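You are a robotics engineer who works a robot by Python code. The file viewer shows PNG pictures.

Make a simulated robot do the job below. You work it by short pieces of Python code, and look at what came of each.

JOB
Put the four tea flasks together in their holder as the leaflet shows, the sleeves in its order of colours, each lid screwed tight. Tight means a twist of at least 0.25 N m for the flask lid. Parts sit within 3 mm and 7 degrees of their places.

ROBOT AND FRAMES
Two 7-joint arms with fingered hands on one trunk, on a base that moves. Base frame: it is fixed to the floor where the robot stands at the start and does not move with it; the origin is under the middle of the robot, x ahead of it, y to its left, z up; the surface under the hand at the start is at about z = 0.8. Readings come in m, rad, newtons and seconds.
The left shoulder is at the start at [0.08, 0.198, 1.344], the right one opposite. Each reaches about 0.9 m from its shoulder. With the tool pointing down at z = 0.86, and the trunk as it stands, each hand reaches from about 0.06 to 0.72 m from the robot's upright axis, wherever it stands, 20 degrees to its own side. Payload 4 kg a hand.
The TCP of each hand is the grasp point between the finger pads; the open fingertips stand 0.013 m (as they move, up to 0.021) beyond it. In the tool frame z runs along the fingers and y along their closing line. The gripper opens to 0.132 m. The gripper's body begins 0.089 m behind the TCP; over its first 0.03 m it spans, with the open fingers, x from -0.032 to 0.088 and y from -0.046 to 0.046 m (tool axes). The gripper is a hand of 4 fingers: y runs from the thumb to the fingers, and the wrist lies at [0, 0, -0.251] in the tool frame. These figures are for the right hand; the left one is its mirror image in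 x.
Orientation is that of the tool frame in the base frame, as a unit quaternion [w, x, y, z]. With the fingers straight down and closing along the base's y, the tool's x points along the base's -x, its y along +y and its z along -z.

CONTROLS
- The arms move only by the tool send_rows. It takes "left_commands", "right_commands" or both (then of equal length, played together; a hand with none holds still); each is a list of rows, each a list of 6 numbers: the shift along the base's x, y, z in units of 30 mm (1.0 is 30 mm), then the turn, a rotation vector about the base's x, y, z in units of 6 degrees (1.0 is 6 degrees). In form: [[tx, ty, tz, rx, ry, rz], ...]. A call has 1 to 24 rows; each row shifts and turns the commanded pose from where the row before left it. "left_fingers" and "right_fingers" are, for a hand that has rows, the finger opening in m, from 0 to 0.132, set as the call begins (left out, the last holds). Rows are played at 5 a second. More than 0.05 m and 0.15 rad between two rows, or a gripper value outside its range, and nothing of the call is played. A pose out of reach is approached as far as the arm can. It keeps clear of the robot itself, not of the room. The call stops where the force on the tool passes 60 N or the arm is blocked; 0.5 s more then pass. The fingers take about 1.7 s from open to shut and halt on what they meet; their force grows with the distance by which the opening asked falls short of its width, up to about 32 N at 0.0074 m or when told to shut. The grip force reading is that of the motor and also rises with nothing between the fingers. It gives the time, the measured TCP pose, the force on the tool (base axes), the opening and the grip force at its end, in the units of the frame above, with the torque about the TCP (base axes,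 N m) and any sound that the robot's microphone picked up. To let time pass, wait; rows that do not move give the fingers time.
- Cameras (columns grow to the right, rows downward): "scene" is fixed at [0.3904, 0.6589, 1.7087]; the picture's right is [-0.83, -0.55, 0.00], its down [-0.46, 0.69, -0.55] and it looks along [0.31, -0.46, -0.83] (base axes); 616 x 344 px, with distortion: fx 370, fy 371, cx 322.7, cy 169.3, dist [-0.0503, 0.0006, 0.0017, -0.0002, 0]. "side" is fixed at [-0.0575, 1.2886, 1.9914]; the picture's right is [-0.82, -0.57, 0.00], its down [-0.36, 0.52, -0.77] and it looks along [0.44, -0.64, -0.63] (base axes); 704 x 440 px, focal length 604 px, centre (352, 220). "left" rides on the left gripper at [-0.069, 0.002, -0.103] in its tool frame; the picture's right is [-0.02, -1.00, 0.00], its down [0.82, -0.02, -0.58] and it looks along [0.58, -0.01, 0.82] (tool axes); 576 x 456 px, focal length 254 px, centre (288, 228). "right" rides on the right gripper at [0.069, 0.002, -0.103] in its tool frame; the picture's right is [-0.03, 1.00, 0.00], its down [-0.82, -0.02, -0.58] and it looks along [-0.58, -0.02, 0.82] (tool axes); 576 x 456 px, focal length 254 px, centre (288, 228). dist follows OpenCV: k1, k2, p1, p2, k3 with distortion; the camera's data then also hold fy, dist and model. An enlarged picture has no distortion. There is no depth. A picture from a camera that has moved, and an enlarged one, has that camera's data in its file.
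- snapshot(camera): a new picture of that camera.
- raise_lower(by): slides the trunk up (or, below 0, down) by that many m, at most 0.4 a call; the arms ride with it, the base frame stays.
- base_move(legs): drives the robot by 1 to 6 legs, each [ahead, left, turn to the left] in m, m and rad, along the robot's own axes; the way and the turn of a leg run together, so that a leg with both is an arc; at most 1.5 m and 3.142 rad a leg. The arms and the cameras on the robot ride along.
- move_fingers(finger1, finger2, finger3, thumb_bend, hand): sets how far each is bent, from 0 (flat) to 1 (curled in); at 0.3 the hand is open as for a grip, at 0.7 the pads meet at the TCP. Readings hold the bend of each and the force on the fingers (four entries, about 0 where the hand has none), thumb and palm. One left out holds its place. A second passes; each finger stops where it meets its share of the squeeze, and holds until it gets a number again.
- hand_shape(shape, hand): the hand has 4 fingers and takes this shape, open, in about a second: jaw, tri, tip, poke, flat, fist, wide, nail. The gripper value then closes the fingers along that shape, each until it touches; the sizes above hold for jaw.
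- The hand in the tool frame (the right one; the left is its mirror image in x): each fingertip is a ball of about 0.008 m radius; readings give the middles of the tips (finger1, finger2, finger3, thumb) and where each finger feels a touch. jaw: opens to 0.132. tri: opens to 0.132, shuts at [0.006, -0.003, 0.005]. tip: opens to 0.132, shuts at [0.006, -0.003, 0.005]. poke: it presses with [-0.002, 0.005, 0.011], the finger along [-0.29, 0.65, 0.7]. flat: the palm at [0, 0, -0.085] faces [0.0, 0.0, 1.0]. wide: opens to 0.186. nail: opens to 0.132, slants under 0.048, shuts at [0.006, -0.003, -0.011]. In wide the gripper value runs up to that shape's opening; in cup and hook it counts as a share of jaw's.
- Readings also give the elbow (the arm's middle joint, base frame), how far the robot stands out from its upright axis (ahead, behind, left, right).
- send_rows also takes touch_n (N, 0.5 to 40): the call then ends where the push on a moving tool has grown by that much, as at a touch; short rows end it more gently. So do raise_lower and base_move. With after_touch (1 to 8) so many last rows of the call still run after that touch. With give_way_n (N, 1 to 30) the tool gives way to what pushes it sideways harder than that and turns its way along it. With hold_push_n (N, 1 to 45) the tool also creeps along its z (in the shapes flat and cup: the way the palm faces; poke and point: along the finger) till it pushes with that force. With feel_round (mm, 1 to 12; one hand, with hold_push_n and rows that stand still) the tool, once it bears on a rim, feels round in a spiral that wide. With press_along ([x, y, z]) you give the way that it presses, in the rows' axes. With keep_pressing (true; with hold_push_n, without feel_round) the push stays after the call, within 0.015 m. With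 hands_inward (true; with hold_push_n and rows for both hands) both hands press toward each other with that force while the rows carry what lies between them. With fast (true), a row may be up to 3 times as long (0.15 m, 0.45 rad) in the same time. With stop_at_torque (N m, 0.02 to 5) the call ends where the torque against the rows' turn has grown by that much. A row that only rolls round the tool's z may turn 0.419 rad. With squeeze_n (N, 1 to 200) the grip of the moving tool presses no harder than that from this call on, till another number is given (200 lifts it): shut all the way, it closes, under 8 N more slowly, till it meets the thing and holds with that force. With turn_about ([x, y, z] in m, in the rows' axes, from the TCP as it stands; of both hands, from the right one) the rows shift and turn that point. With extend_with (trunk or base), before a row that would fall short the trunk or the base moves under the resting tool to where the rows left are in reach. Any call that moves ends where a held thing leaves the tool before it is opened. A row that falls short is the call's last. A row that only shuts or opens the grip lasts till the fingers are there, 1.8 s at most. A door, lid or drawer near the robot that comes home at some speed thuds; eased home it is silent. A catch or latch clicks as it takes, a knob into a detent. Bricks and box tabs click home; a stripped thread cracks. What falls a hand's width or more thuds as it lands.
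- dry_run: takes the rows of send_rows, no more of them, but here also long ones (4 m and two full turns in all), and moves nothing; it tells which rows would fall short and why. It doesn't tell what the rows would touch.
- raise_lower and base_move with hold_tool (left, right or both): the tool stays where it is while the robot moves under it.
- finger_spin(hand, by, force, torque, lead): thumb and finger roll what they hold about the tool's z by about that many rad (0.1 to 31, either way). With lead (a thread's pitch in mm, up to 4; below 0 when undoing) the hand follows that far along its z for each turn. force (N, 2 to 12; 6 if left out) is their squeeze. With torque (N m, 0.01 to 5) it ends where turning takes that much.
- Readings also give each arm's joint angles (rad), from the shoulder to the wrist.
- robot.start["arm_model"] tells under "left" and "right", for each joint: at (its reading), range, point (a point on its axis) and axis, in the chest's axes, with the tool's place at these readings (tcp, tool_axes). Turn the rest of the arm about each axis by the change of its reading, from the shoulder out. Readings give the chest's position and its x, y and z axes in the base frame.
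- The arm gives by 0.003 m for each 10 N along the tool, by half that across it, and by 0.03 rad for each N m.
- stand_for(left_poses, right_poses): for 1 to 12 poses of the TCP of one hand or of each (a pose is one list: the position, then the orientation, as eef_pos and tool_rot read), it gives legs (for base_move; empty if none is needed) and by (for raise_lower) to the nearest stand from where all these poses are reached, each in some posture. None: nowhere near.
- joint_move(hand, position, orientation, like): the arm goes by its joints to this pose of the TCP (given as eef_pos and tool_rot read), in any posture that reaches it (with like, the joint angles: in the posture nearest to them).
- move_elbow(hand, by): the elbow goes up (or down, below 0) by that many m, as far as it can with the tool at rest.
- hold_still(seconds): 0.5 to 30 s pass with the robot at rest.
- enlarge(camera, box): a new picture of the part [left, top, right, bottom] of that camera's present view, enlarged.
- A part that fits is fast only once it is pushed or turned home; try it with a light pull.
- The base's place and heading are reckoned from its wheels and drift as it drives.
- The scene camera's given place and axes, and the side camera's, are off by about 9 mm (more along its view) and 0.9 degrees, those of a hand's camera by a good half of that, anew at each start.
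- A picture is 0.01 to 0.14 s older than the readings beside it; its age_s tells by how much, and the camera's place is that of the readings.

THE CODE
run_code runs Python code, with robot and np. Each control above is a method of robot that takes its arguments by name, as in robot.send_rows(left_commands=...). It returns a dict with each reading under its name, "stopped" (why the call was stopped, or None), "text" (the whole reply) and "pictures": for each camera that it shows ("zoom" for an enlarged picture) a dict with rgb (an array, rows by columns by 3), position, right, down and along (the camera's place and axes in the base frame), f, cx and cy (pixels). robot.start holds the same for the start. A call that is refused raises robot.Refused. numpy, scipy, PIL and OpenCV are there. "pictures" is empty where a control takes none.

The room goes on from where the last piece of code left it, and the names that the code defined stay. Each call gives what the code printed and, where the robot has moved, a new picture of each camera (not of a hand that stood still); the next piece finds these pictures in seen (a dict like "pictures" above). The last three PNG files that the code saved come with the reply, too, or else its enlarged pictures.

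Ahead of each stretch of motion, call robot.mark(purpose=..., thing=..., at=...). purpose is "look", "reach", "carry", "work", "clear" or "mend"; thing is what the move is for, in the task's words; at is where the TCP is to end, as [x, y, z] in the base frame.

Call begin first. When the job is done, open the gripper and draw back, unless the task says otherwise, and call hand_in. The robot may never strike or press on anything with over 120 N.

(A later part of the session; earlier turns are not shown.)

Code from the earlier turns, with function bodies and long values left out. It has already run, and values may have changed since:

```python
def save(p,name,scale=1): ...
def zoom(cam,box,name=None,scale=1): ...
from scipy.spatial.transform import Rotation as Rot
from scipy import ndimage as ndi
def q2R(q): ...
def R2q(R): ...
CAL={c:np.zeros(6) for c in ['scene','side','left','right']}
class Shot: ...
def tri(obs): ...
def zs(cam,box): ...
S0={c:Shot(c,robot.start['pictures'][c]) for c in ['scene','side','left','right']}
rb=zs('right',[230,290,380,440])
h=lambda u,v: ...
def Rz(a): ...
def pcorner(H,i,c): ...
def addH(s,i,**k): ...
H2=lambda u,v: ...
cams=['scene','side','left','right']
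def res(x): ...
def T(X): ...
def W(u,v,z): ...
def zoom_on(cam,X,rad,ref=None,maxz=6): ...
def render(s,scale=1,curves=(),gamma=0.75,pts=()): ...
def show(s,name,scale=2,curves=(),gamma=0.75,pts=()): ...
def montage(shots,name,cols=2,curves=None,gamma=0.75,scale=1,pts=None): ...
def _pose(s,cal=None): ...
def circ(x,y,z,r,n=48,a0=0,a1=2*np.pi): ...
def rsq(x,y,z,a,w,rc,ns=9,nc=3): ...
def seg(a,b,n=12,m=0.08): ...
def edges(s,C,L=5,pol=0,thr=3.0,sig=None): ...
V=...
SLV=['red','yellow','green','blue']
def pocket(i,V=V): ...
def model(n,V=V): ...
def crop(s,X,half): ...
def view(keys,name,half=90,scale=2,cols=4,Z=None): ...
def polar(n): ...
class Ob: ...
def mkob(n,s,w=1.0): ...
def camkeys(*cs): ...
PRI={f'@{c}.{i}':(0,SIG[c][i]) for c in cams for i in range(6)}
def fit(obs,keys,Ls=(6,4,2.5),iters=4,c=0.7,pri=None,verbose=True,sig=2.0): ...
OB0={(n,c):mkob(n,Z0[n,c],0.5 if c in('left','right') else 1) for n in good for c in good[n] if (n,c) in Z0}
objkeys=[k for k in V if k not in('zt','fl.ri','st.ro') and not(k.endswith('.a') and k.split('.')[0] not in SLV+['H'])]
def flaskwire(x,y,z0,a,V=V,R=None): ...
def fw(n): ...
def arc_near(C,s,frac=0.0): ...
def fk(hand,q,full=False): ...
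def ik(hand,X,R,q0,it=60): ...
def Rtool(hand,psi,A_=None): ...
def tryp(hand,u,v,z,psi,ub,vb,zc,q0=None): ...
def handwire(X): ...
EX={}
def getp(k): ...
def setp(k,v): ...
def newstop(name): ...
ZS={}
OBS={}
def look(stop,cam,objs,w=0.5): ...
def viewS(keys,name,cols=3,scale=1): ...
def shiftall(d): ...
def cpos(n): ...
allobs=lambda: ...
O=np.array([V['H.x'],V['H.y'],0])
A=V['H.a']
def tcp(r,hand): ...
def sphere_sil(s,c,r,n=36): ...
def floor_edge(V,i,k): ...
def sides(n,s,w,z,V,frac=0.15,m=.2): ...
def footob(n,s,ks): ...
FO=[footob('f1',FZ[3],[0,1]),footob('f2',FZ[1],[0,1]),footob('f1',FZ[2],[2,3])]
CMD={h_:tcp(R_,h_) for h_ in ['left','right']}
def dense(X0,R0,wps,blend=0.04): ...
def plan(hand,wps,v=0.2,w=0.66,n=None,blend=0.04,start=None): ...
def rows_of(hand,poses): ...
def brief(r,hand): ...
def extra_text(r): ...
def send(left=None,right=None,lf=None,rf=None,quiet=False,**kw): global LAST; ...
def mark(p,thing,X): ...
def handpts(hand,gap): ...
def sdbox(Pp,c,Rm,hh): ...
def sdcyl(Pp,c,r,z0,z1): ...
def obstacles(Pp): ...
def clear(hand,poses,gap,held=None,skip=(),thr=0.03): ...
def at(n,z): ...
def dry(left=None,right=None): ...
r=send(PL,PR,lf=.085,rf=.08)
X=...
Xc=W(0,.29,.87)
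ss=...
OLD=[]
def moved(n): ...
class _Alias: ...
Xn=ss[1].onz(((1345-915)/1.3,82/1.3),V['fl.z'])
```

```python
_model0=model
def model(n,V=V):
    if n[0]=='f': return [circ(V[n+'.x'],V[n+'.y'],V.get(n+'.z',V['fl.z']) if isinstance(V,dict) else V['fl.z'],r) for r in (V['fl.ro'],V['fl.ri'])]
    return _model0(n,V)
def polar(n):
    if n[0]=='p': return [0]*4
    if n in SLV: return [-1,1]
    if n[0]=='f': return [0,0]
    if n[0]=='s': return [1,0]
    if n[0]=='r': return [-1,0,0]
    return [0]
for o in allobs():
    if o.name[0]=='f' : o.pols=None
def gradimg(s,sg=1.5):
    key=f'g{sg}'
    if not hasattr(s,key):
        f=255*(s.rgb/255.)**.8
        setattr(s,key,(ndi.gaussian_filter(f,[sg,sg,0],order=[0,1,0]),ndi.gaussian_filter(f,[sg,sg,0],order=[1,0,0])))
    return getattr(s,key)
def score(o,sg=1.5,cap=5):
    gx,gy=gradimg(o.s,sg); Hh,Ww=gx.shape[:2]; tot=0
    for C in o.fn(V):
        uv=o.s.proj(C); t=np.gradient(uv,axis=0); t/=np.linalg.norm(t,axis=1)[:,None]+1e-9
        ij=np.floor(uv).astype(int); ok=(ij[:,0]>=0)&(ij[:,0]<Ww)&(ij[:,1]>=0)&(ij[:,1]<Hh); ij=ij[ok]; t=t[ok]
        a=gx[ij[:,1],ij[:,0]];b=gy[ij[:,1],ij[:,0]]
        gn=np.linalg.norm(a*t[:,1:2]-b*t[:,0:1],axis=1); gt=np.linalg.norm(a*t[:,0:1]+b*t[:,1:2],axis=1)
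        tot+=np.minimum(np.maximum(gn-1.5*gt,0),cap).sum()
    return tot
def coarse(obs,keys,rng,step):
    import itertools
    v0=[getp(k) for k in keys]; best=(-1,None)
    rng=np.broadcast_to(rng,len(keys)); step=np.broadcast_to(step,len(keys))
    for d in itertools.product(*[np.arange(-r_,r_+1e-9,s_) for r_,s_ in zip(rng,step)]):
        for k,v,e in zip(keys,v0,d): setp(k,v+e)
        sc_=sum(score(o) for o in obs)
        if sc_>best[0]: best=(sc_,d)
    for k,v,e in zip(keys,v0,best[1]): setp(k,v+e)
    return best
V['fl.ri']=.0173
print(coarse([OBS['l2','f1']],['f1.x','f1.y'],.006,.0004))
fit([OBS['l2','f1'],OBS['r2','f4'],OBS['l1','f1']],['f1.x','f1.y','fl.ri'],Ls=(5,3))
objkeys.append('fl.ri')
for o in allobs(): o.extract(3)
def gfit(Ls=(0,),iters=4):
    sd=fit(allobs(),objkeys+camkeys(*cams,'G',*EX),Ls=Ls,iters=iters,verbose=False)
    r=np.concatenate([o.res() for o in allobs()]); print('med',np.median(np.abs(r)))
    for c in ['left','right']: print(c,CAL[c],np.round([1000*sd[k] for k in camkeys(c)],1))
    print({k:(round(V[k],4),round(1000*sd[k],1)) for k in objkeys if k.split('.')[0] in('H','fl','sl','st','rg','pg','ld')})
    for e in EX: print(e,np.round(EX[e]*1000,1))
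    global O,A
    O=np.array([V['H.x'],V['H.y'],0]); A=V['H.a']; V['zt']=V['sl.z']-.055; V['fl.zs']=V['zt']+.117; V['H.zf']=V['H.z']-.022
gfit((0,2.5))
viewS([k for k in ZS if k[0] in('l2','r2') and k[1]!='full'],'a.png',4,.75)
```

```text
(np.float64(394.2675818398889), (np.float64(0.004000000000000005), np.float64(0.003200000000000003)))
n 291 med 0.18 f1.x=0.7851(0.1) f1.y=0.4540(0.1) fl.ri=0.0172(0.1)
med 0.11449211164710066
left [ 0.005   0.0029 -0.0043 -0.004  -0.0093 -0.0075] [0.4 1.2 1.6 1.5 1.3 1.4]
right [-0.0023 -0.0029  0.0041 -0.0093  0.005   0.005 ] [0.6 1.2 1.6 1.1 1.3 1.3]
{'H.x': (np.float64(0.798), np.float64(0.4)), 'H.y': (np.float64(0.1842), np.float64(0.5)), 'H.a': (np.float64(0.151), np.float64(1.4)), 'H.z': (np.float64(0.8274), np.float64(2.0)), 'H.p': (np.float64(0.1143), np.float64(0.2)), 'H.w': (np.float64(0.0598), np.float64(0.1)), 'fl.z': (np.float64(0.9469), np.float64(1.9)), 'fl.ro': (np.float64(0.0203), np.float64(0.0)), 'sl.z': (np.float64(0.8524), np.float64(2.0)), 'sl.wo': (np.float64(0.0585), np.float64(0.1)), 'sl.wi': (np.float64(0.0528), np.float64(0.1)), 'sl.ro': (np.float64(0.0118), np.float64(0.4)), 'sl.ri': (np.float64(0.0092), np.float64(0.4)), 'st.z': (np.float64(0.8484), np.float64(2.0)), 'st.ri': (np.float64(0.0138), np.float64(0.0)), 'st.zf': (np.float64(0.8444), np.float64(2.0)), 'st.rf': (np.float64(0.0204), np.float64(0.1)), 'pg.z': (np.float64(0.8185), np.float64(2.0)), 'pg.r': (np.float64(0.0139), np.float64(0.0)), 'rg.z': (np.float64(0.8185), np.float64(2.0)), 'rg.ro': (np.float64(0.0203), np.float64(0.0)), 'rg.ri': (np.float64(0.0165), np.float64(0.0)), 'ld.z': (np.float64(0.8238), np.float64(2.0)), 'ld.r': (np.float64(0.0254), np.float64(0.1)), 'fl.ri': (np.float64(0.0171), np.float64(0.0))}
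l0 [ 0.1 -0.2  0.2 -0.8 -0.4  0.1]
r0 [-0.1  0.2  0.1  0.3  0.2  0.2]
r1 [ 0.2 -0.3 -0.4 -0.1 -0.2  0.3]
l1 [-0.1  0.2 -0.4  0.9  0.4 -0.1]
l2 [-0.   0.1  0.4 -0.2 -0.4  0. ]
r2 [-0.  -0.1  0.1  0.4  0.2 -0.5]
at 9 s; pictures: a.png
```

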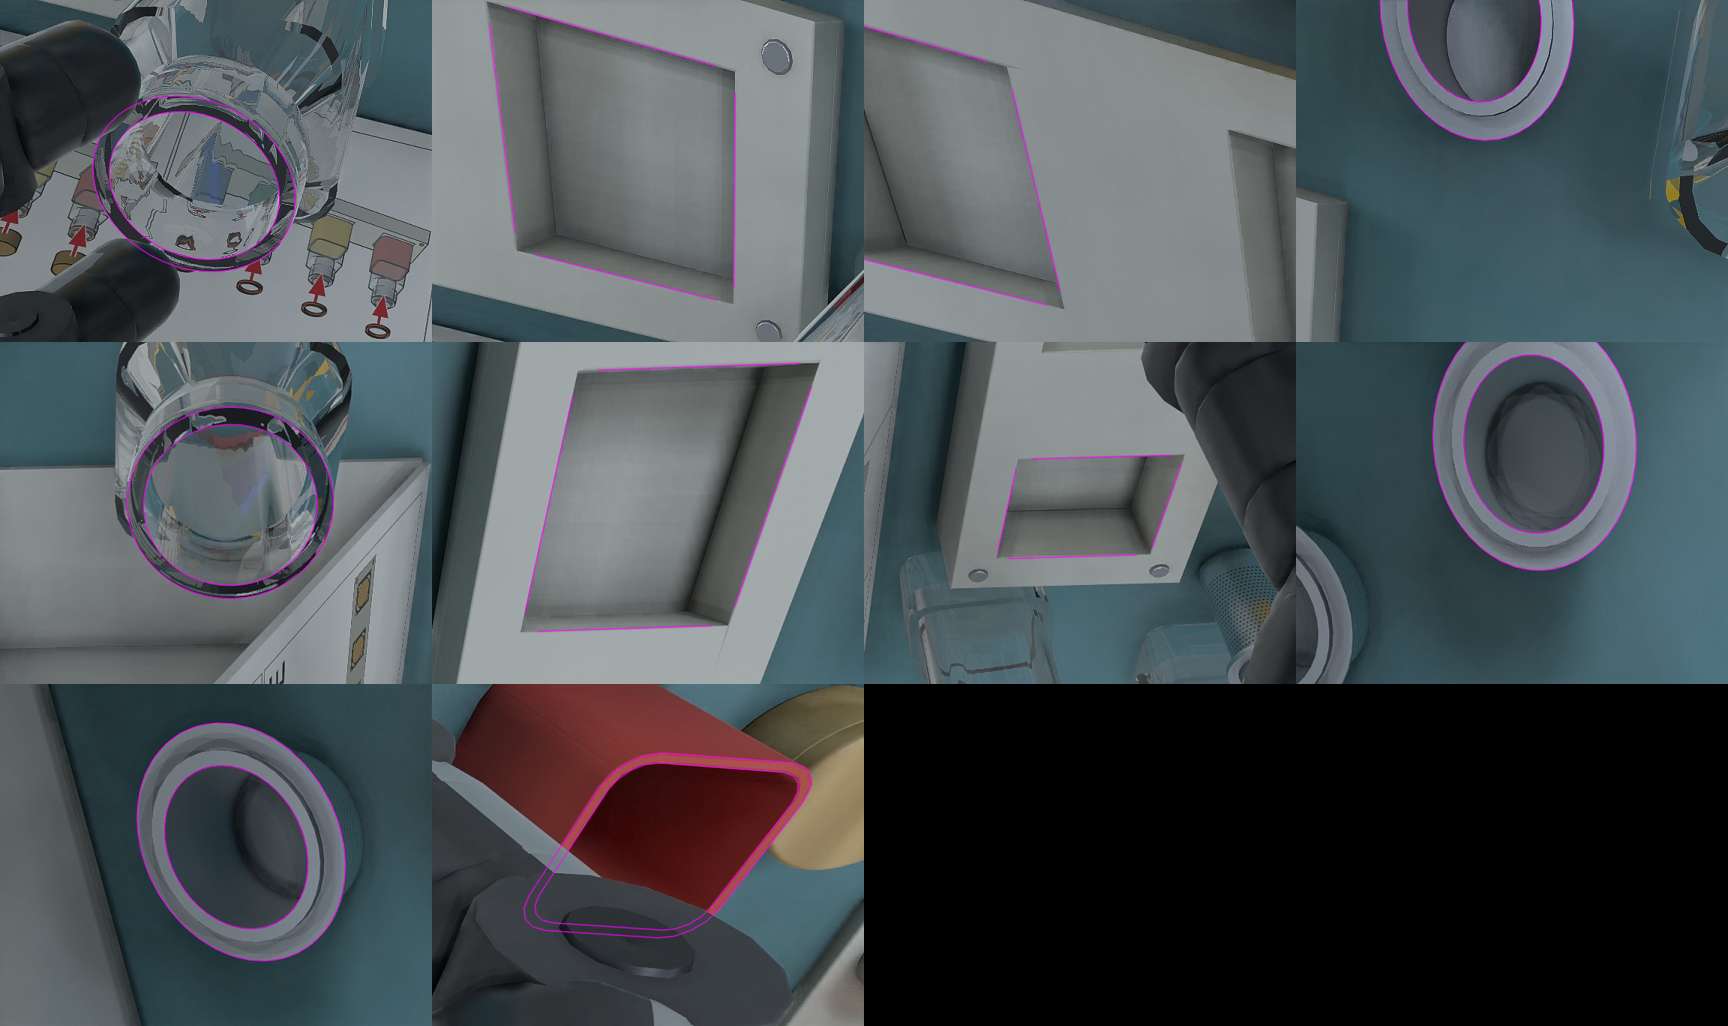

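```python
def shot_on(stop,X,rad):
    ref=ZS[stop,'full']; s=zoom_on(ref.cam,X,rad,ref); s.extra=ref.extra; return s
a=shot_on('l2',at('f1',.83),.05); b=shot_on('r2',at('f4',.83),.05)
c=zoom_on('side',at('f1',.83),.05,S0['side']); d=zoom_on('scene',at('f1',.83),.05,S0['scene'])
V['f1.a']=A+.14
oa=footob('f1',a,[1,2]); ob=footob('f4',b,[3]); oc=footob('f1',c,[1,2]); od=footob('f1',d,[1,2]); oe=footob('f4',rb,[2]); rb.extra=EX['r0']
print(coarse([oa,oc,od],['f1.a'],.2,.01),coarse([ob,oe],['f4.a'],.2,.01))
fit([oa,ob,oc,od,oe],['f1.a','f4.a'],Ls=(4,3))
fit([oa,ob,oc,od,oe]+FO[1:2],['f1.a','f4.a','fl.wf','fl.wb','fl.hf'],Ls=(3,))
montage([a,b,c,d],'a.png',2,[fw('f1'),fw('f4'),fw('f1'),fw('f1')],scale=1.4,pts=[o.pts() for o in (oa,ob,oc,od)])
print(V['f1.a']-A,V['f4.a']-A,T(at('f1',0)),T(at('f4',0)))
```

```text
(np.float64(547.4480826347143), (np.float64(0.020000000000000184),)) (np.float64(221.99710095351648), (np.float64(-0.11999999999999994),))
n 246 med 0.96 f1.a=0.3075(7.0) f4.a=0.0317(6.8)
n 338 med 0.64 f1.a=0.2937(6.2) f4.a=0.0326(6.4) fl.wf=0.0582(0.1) fl.wb=0.0514(0.2) fl.hf=0.0257(0.3)
0.14268809964107967 -0.11847374460858917 [0.027  0.2655 0.    ] [ 0.144  -0.1268  0.    ]
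at 9 s; pictures: a.png
```

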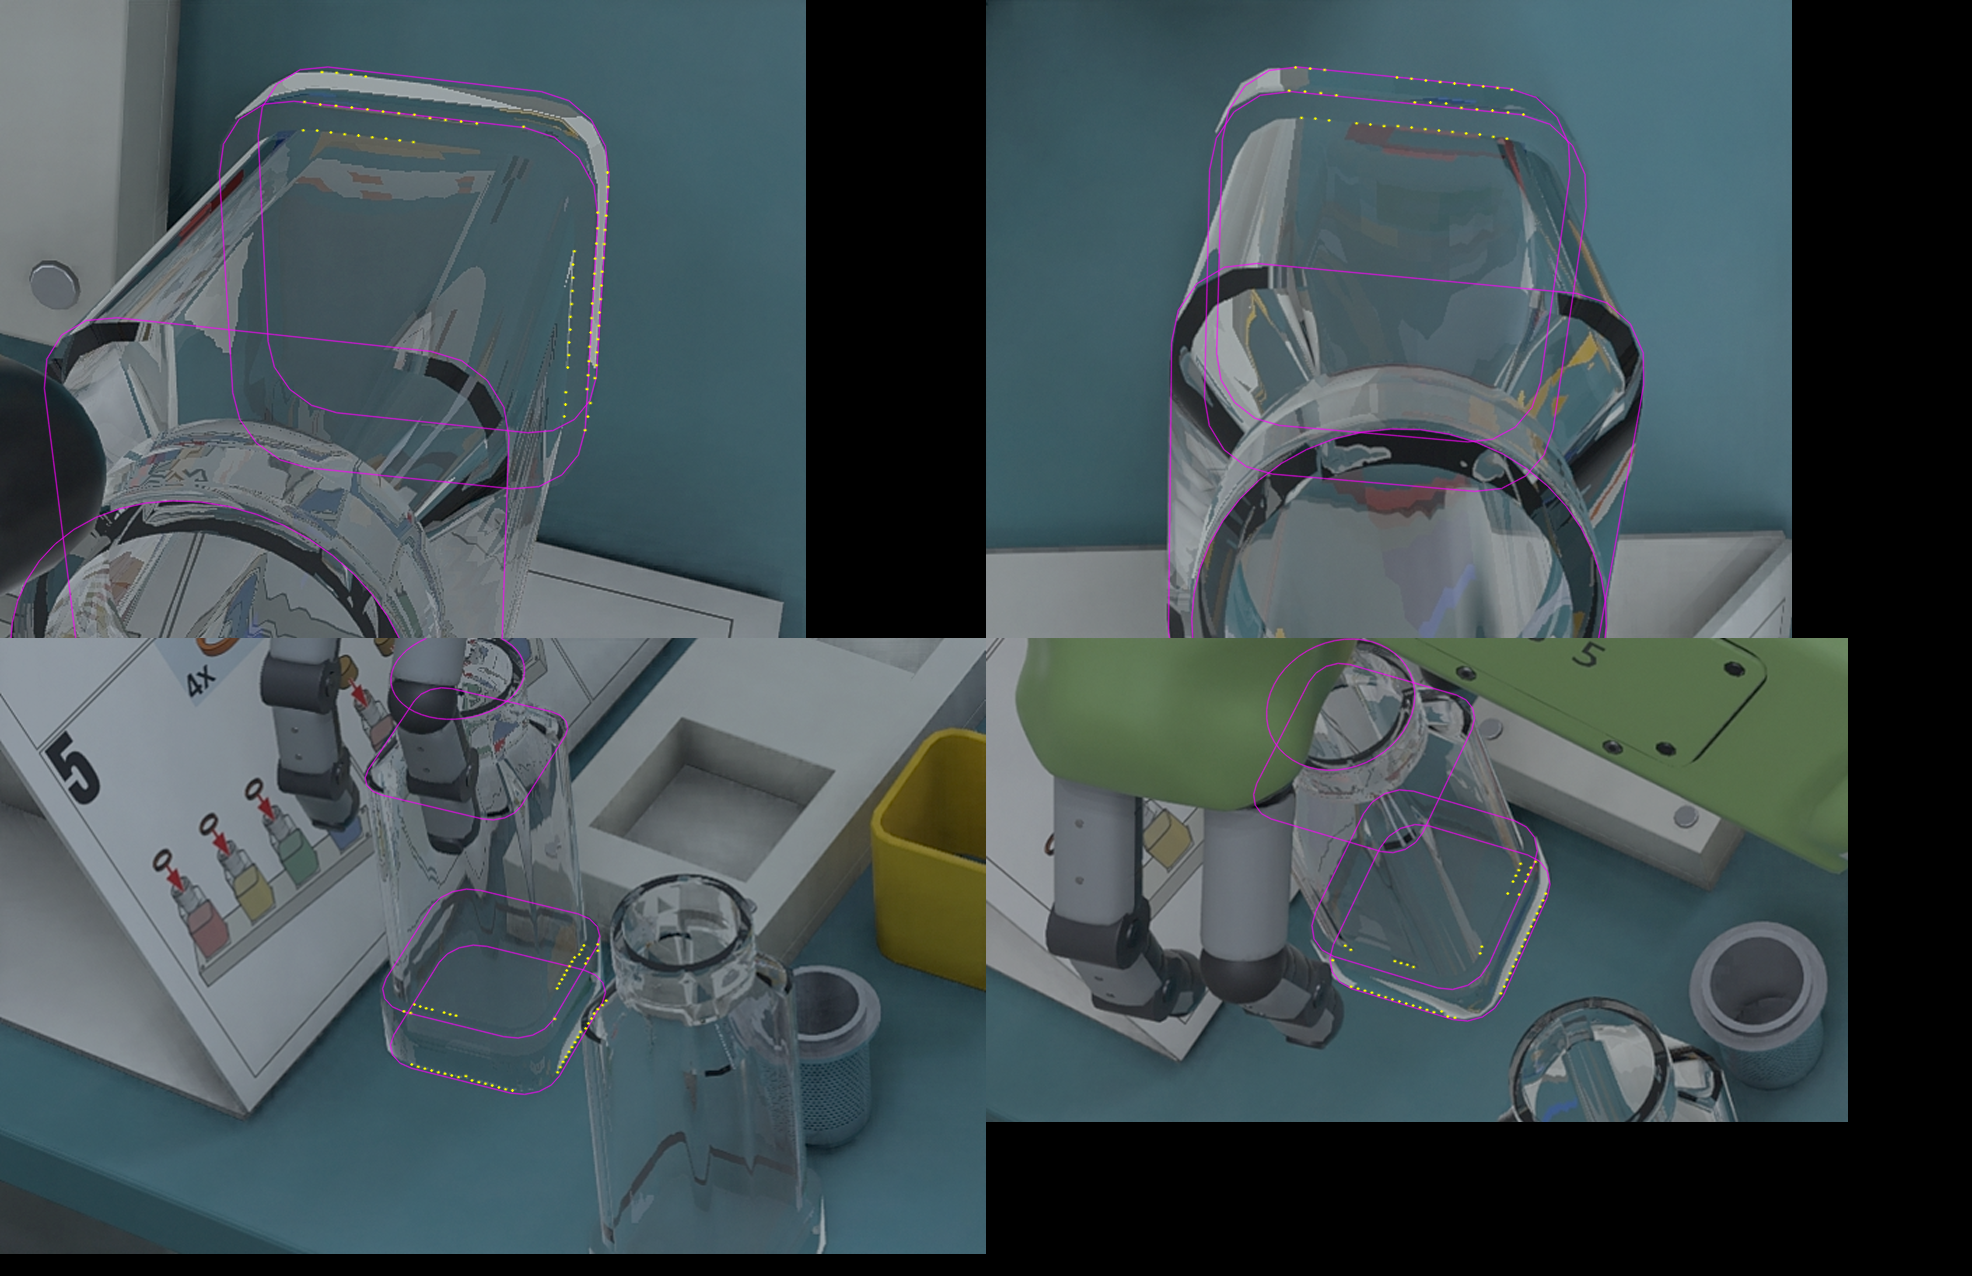

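```python
def camtcp(hd,s=None):
    s=s or Shot(hd,robot.snapshot(camera=hd)['pictures'][hd])
    Rm=s.R0@MR[hd].T; return s.p0-Rm@MP[hd],Rm
def orth(M):
    U,_,Vt=np.linalg.svd(M); return U@Vt
MP={'left':np.array([-.0692,.0017,-.1025]),'right':np.array([.0692,.0025,-.1028])}
MR={'left':orth(np.array([[-.0256,-.9996,0],[.8163,-.0208,-.5773],[.5771,-.0147,.8165]]).T),'right':orth(np.array([[-.0257,.9997,-.0002],[-.8161,-.0211,-.5775],[-.5774,-.0146,.8164]]).T)}
def cmp(hd):
    X,Rm=camtcp(hd); print('   cam-tcp err',np.round(Rz(-A)@(X-CMD[hd][0])*1000,1),'rot',np.round(Rz(-A)@Rot.from_matrix(Rm@CMD[hd][1].T).as_rotvec()*1000)); return X,Rm
cmp('left');cmp('right')
Rg=Rtool('left',.135)
PL=plan('left',[(at('f1',.985),Rg),(at('f1',.90),Rg)],v=.13,blend=.02)
clear('left',PL,.085)
mark('reach','tea flask',at('f1',.90))
r=send(left=PL); cmp('left')
```

```text
cam-tcp err [-2.4 -3.2 -1.7] rot [1. 5. 0.]
   cam-tcp err [-0.5  0.5  1.3] rot [-1.  4.  1.]
clear left 7 rows {'f1': (0.0122, 7)}
left t=11.3 T=[0.0242 0.2619 0.898 ] err(mm,table)=[-2.8 -3.6 -2. ] rot(mrad)=[ 2. -0.  3.] F=[-0.9 -0.4 -0.3] M=[0.01 0.01 0.03] gap=0.0848 grip=0.1 ff=[0.1, 0.0, 0.1, 0.0, 0.0, 0.0] q=[ 0.02 -0.33  1.16  1.04  0.9  -2.38 -0.55] chestz=1.3396 stopped=None
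   cam-tcp err [-2.7 -2.7 -1.7] rot [ 4. -0.  2.]
at 11 s; pictures: scene, left, side
```

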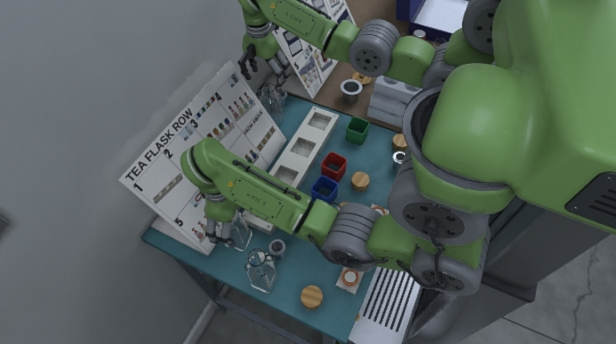

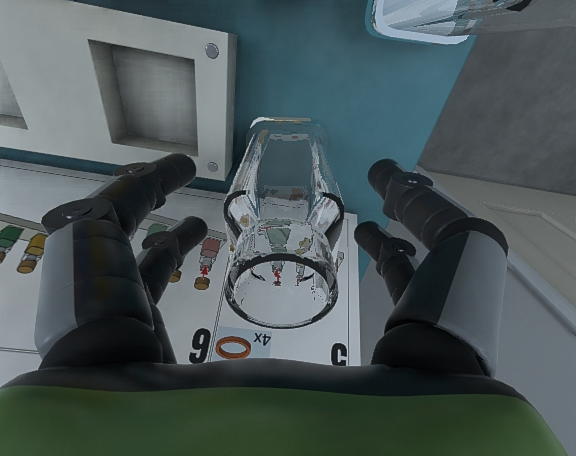

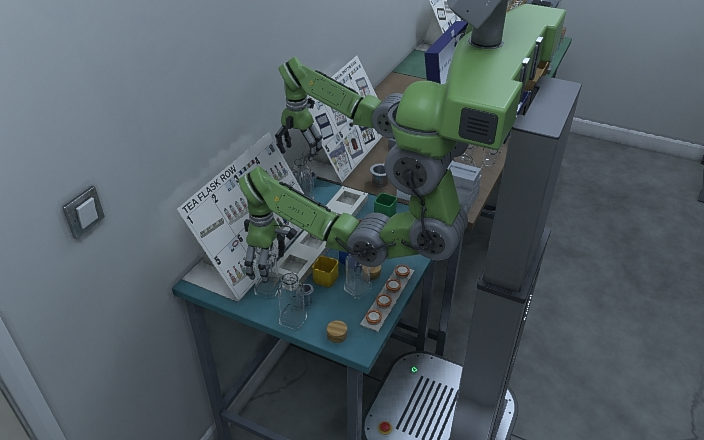

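```python
def rebase(hd,dX,dR=None):
    X,Rm=CMD[hd]; CMD[hd]=(X+Rz(A)@np.array(dX)/1000, Rm if dR is None else Rot.from_rotvec(Rz(A)@np.array(dR)/1000).as_matrix()@Rm)
rebase('left',[-2.6,-3.1,-1.8],[2,1,1]); rebase('right',[-.2,0,1.5],[0,3,0])
look('l3','left',['f1','p1'])
fit([OBS['l3','p1'],OBS['l3','f1']],camkeys('l3'),Ls=(12,6,3),pri={f'@l3.{i}':(0,.003 if i<3 else .003) for i in range(6)})
gfit()
a=shot_on('l3',at('f1',.87),.055)
montage([ZS['l3','f1'],ZS['l3','p1'],a],'a.png',3,[model('f1'),model('p1'),fw('f1')])
print(T(at('f1',0)))
```

```text
n 146 med 0.12 @l3.0=-0.0005(0.3) @l3.1=0.0003(0.3) @l3.2=0.0011(0.2) @l3.3=-0.0014(1.4) @l3.4=-0.0004(2.0) @l3.5=0.0007(2.4)
med 0.11654254042704308
left [ 0.0051  0.0028 -0.0045 -0.0044 -0.0097 -0.0077] [0.3 1.2 1.6 1.4 1.2 1.3]
right [-0.0024 -0.0032  0.0042 -0.0094  0.0051  0.0052] [0.6 1.2 1.6 1.1 1.2 1.3]
{'H.x': (np.float64(0.798), np.float64(0.4)), 'H.y': (np.float64(0.184), np.float64(0.4)), 'H.a': (np.float64(0.1509), np.float64(1.3)), 'H.z': (np.float64(0.8269), np.float64(2.0)), 'H.p': (np.float64(0.1144), np.float64(0.2)), 'H.w': (np.float64(0.0598), np.float64(0.1)), 'fl.z': (np.float64(0.9465), np.float64(1.9)), 'fl.ro': (np.float64(0.0203), np.float64(0.0)), 'sl.z': (np.float64(0.8519), np.float64(2.0)), 'sl.wo': (np.float64(0.0586), np.float64(0.1)), 'sl.wi': (np.float64(0.0529), np.float64(0.1)), 'sl.ro': (np.float64(0.0118), np.float64(0.4)), 'sl.ri': (np.float64(0.0092), np.float64(0.4)), 'st.z': (np.float64(0.8479), np.float64(2.0)), 'st.ri': (np.float64(0.0138), np.float64(0.0)), 'st.zf': (np.float64(0.844), np.float64(2.0)), 'st.rf': (np.float64(0.0204), np.float64(0.1)), 'pg.z': (np.float64(0.8181), np.float64(2.0)), 'pg.r': (np.float64(0.0139), np.float64(0.0)), 'rg.z': (np.float64(0.8181), np.float64(2.0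)), 'rg.ro': (np.float64(0.0204), np.float64(0.0)), 'rg.ri': (np.float64(0.0165), np.float64(0.0)), 'ld.z': (np.float64(0.8234), np.float64(2.0)), 'ld.r': (np.float64(0.0254), np.float64(0.1)), 'fl.ri': (np.float64(0.0171), np.float64(0.0))}
l0 [ 0.1 -0.2  0.1 -0.7 -0.3  0.1]
r0 [-0.1  0.2  0.2  0.3  0.2  0.2]
r1 [ 0.3 -0.3 -0.4 -0.1 -0.4  0.2]
l1 [-0.2  0.3 -0.6  1.   0.2 -0.1]
l2 [ 0.   0.   0.1  0.4 -0.3 -0. ]
r2 [-0.  -0.2  0.1  0.2  0.1 -0.5]
l3 [-0.1  0.1  0.5 -0.4 -0.1  0.1]
[0.027  0.2656 0.    ]
at 11 s; pictures: a.png
```

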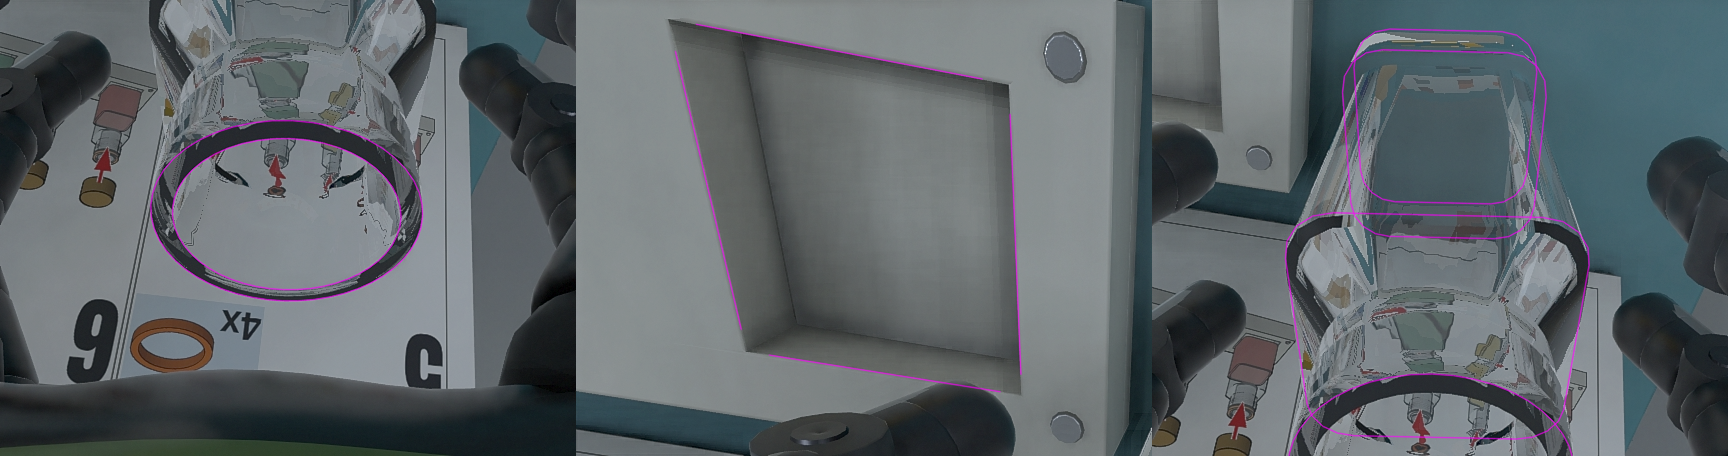

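```python
Rg=Rtool('left',.138); Xg=at('f1',.899)
mark('reach','tea flask',Xg)
r=send(left=[(Xg,Rg)]*4,lf=0.0,squeeze_n=20); cmp('left'); print(r['left_fingertips'])
look('l4','left',['f1','p1'])
a=shot_on('l4',at('f1',.87),.055)
montage([ZS['l4','f1'],ZS['l4','p1'],a],'a.png',3,[model('f1'),model('p1'),fw('f1')])
```

```text
left t=12.6 T=[0.0259 0.2666 0.899 ] err(mm,table)=[-1.1  1.1  0. ] rot(mrad)=[ 2. -0. -0.] F=[-0.8 -0.3 -0.5] M=[-0.02  0.01  0.01] gap=0.0571 grip=0.2 ff=[0.1, 0.0, 0.0, 0.0, 0.0, 0.1] q=[ 0.02 -0.32  1.16  1.03  0.9  -2.39 -0.56] chestz=1.341 stopped=None
   cam-tcp err [-1.3  0.7  1. ] rot [ 4.  1. -0.]
[[-0.0187, 0.0364, 0.0047], [0.018, 0.0361, 0.0047], [0.0182, -0.0369, 0.0056], [-0.0184, -0.0378, 0.005]]
at 13 s; pictures: scene, left, side, a.png
```

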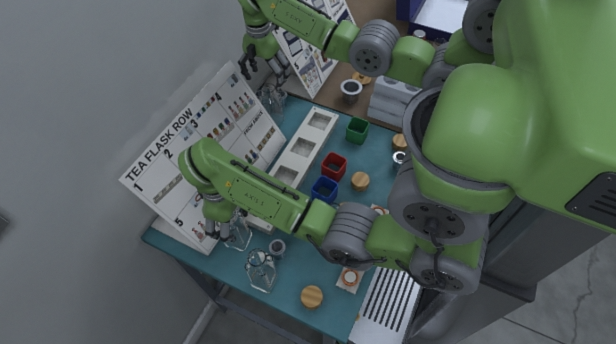

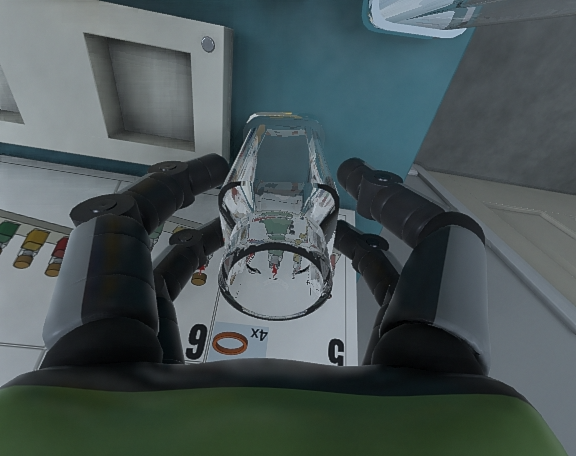

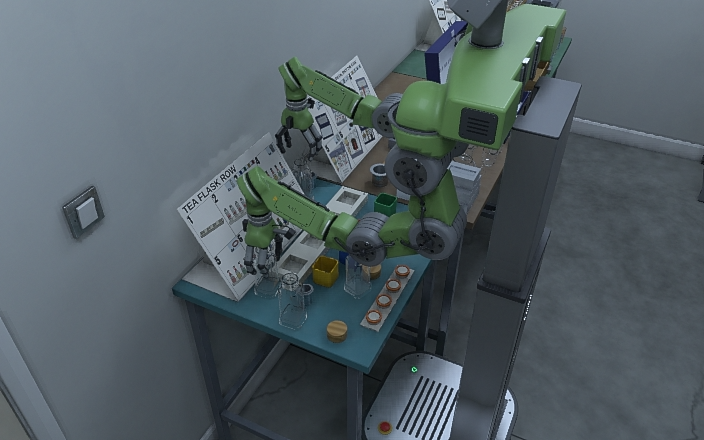

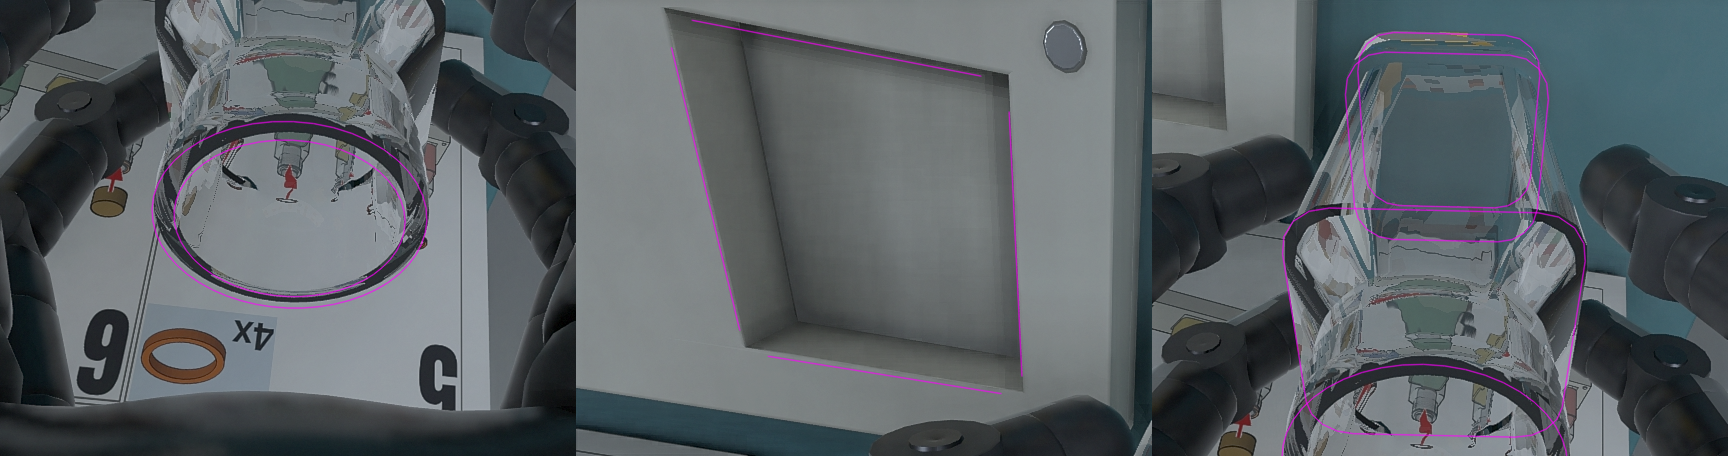

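```python
r=send(left=[(Xg,Rg)],lf=0.0,squeeze_n=20); cmp('left'); print(r['left_fingertips'])
def newstop(name):
    EX[name]=np.zeros(6)
    for i in range(6): PRI[f'@{name}.{i}']=(0,.0007 if i<3 else .0012)
    return EX[name]
for e in EX:
    for i in range(3): PRI[f'@{e}.{i}']=(0,.0007)
for st_ in ['l4']:
    fit([OBS[st_,'p1'],OBS[st_,'f1']],camkeys(st_),Ls=(12,6,3))
look('l5','left',['p1'])
fit([OBS['l5','p1']],camkeys('l5'),Ls=(12,6,3))
a=shot_on('l5',at('f1',.87),.055); b=shot_on('l5',at('f1',V['fl.z']),.034)
montage([b,ZS['l5','p1'],a],'a.png',3,[model('f1'),model('p1'),fw('f1')])
```

```text
left t=13.6 T=[0.0252 0.267  0.8998] err(mm,table)=[-1.9  1.4  0.8] rot(mrad)=[ 2.  2. -0.] F=[ 0.3 -0.2 -1. ] M=[0.   0.01 0.01] gap=0.0463 grip=20.6 ff=[17.3, 17.8, 18.0, 0.0, 16.7, 0.0] q=[ 0.02 -0.32  1.16  1.03  0.9  -2.39 -0.56] chestz=1.3409 stopped=None
   cam-tcp err [ 0.   1.5 -0.1] rot [ 1.  1. -1.]
[[-0.0186, 0.0284, 0.0054], [0.0183, 0.0309, 0.0052], [0.0182, -0.031, 0.0046], [-0.019, -0.0303, 0.0052]]
n 146 med 0.13 @l4.0=0.0009(0.2) @l4.1=0.0000(0.2) @l4.2=0.0005(0.2) @l4.3=-0.0002(0.9) @l4.4=-0.0006(1.0) @l4.5=0.0002(1.1)
n 48 med 0.11 @l5.0=-0.0003(0.3) @l5.1=-0.0010(0.3) @l5.2=0.0006(0.5) @l5.3=-0.0007(1.1) @l5.4=0.0001(1.1) @l5.5=-0.0002(1.2)
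at 14 s; pictures: scene, left, side, a.png
```

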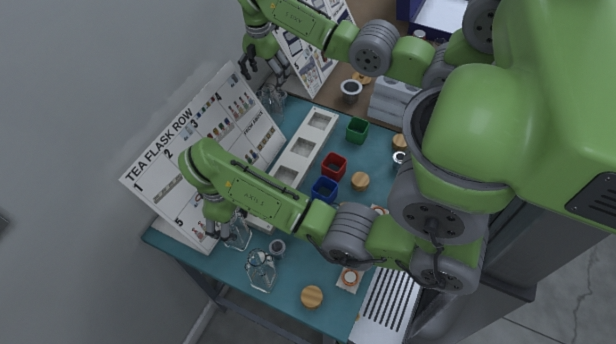

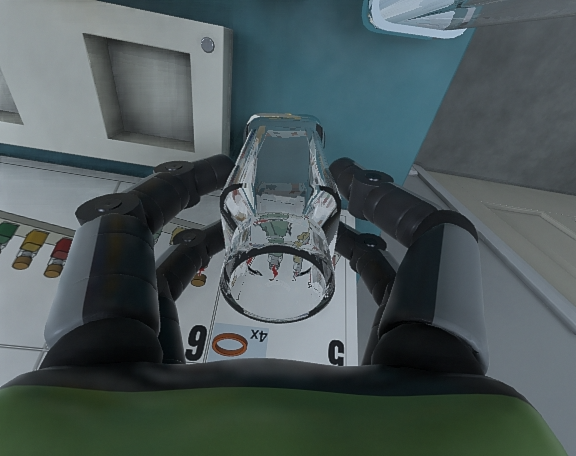

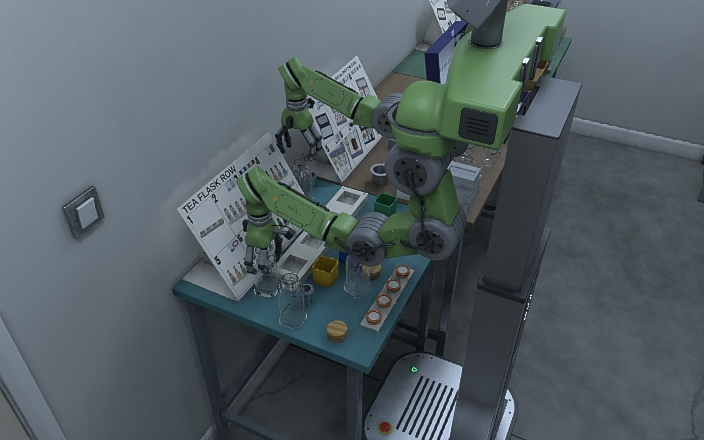

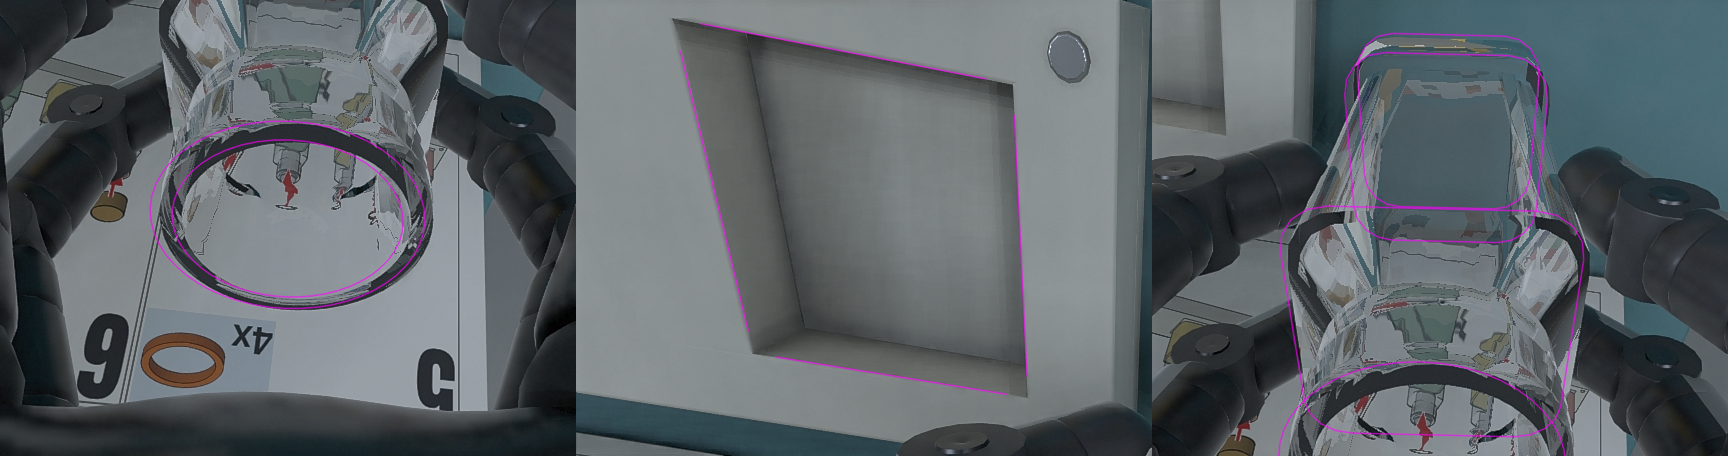

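```python
rebase('left',[-.6,.8,.5],[1,0,0])
def pk(i,z): c=pocket(i); c[2]=z; return c
heldF=np.array([[sx*.022,sy*.022,z,.008] for sx in(-1,0,1) for sy in(-1,0,1) for z in(.094,.05)])
R0L=Rtool('left',0)
PL=plan('left',[(at('f1',.952),Rg),(pk(1,.952),R0L),(pk(1,.937),R0L)],v=.13,blend=.012)
clear('left',PL,.05,heldF,skip=['f1','table'])
mark('carry','tea flask',pk(1,.907))
r=send(left=PL); cmp('left'); print(r['left_fingertips'])
```

```text
clear left 8 rows {'leaflet': (0.0175, 1), 'holder': (0.0081, 8)}
left t=15.7 T=[0.0008 0.1712 0.9375] err(mm,table)=[ 0.8 -0.4  0.5] rot(mrad)=[ 0.  6. -1.] F=[ 0.6  0.1 -2.7] M=[0. 0. 0.] gap=0.0463 grip=20.3 ff=[17.1, 17.9, 18.0, 0.0, 16.7, 0.0] q=[-0.22 -0.44  1.38  0.98  0.98 -2.5  -0.36] chestz=1.341 stopped=None
   cam-tcp err [ 2.5  0.5 -0.1] rot [0. 8. 1.]
[[-0.0186, 0.0284, 0.0054], [0.0183, 0.0309, 0.0052], [0.0182, -0.031, 0.0046], [-0.0188, -0.0303, 0.0044]]
at 16 s; pictures: scene, left, side
```

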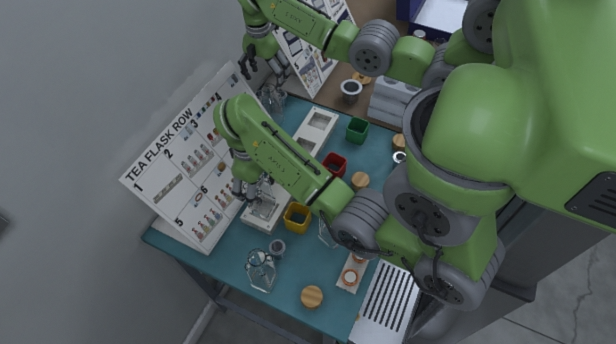

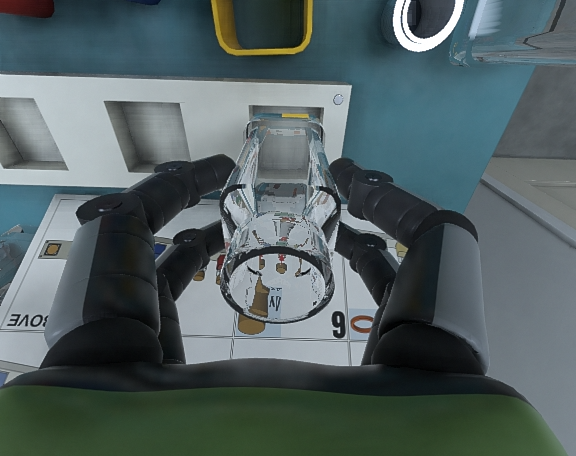

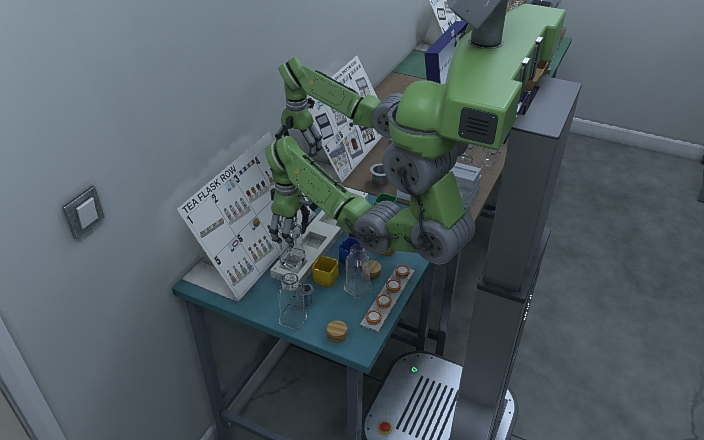

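```python
def hpose(V): return np.array([V['h.x'],V['h.y'],V['h.z']]),Rot.from_rotvec(Rz(A)@np.array([V['h.rx'],V['h.ry'],0])).as_matrix()@Rz(V['h.a'])
def hset(X,a,rx=0,ry=0): V.update({'h.x':X[0],'h.y':X[1],'h.z':X[2],'h.a':a,'h.rx':rx,'h.ry':ry})
def hcur(Cs,V):
    X,Rm=hpose(V); return [c@Rm.T+X for c in Cs]
HK=['h.x','h.y','h.z','h.rx','h.ry','h.a']
FH=.1495
def sidearc(w,rc,z,k,full=True,n=14):
    """side k (0 far,1 left,2 near,3 right) of a rounded square, with both corner arcs"""
    e=w/2-rc; q=[]
    if full: q+=[(e+rc*np.cos(t),-e+rc*np.sin(t)) for t in np.linspace(-np.pi/2,0,9)[1:-1]]
    q+=[(w/2,t) for t in np.linspace(-e,e,n)]
    if full: q+=[(e+rc*np.cos(t),e+rc*np.sin(t)) for t in np.linspace(0,np.pi/2,9)[1:-1]]
    return np.array([[u,v,z] for u,v in q])@Rz(k*np.pi/2).T
def flask_top(V,k=2): return hcur([circ(0,0,FH,V['fl.ro']),circ(0,0,FH,V['fl.ri'])],V)
def flask_sh(V,k=2): return hcur([sidearc(V['fl.wb'],V['fl.rb'],V['fl.hs'],k)],V)
def flask_foot(V,k=2): return hcur([sidearc(V['fl.wf'],V['fl.rf'],V['fl.c'],k),sidearc(V['fl.wf'],V['fl.rf'],V['fl.hf'],k),sidearc(V['fl.wb'],V['fl.rb'],V['fl.hf'],k)],V)
V['fl.hs']=.1165; V['fl.c']=.001
look('l6','left',['p2','p3','yellow'])
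fit([OBS['l6',n] for n in ['p2','p3','yellow']],camkeys('l6'),Ls=(12,6,3))
X,Rm=CMD['left']; hset(X+[0,0,-.102],A)
sT=shot_on('l6',X+[0,0,.047],.03); sF=shot_on('l6',X+Rz(A)@np.array([-.025,0,-.095]),.045); sS=shot_on('l6',X+Rz(A)@np.array([-.02,0,.014]),.035)
sX=zoom_on('side',X+[0,0,-.1],.05,S0['side']); sY=zoom_on('scene',X+[0,0,-.1],.05,S0['scene'])
oT=Ob(sT,flask_top,w=.5); oS=Ob(sS,flask_sh,w=.5); oF=Ob(sF,flask_foot)
print(coarse([oT],['h.x','h.y','h.z'],.002,.0004))
fit([oT],['h.x','h.y','h.z'],Ls=(5,3))
montage([sT,sS,sF,sX],'a.png',2,[flask_top(V),flask_sh(V),flask_foot(V)+model('p1'),flask_foot(V)+flask_foot(V,1)+model('p1')],scale=1.4)
montage([sF,sX,sY],'b.png',2,scale=1.5)
```

```text
not in view yellow
Traceback (most recent call last):
  File "code33", line 20, in <module>
    fit([OBS['l6',n] for n in ['p2','p3','yellow']],camkeys('l6'),Ls=(12,6,3))
         ~~~^^^^^^^^
KeyError: ('l6', 'yellow')
at 16 s; pictures: 196_zoom.png, 197_zoom.png
```

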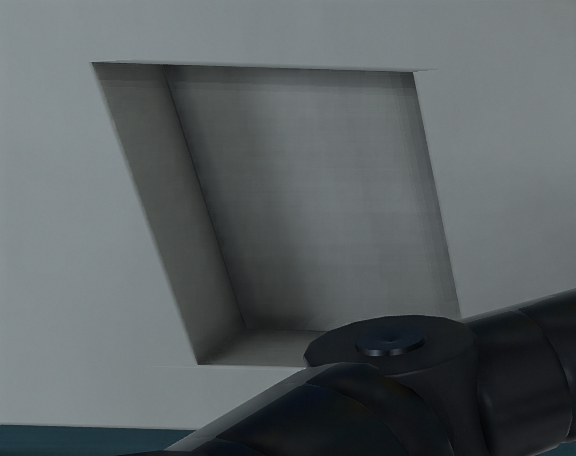

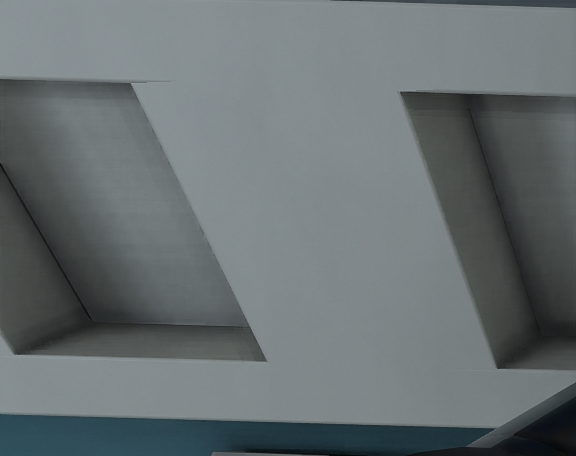

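```python
fit([OBS['l6',n] for n in ['p2','p3']],camkeys('l6'),Ls=(12,6,3))
X,Rm=CMD['left']; hset(X+[0,0,-.102],A)
sT=shot_on('l6',X+[0,0,.047],.03); sF=shot_on('l6',X+Rz(A)@np.array([-.025,0,-.095]),.045); sS=shot_on('l6',X+Rz(A)@np.array([-.02,0,.014]),.035)
sX=zoom_on('side',X+[0,0,-.1],.05,S0['side']); sY=zoom_on('scene',X+[0,0,-.1],.05,S0['scene'])
oT=Ob(sT,flask_top,w=.5); oS=Ob(sS,flask_sh,w=.5); oF=Ob(sF,flask_foot)
print(coarse([oT],['h.x','h.y','h.z'],.002,.0004))
fit([oT],['h.x','h.y','h.z'],Ls=(5,3))
montage([sT,sS,sF,sX],'a.png',2,[flask_top(V),flask_sh(V),flask_foot(V)+model('p1'),flask_foot(V)+flask_foot(V,1)+model('p1')],scale=1.4)
montage([sF,sX,sY],'b.png',2,scale=1.5)
```

```text
n 71 med 0.14 @l6.0=-0.0002(0.3) @l6.1=-0.0011(0.4) @l6.2=0.0009(0.5) @l6.3=-0.0011(1.1) @l6.4=-0.0001(1.1) @l6.5=-0.0004(1.1)
(np.float64(310.57055045164566), (np.float64(0.002), np.float64(0.0), np.float64(0.0011999999999999997)))
n 84 med 0.16 h.x=0.7752(0.3) h.y=0.3539(0.1) h.z=0.8354(0.3)
at 16 s; pictures: a.png
```

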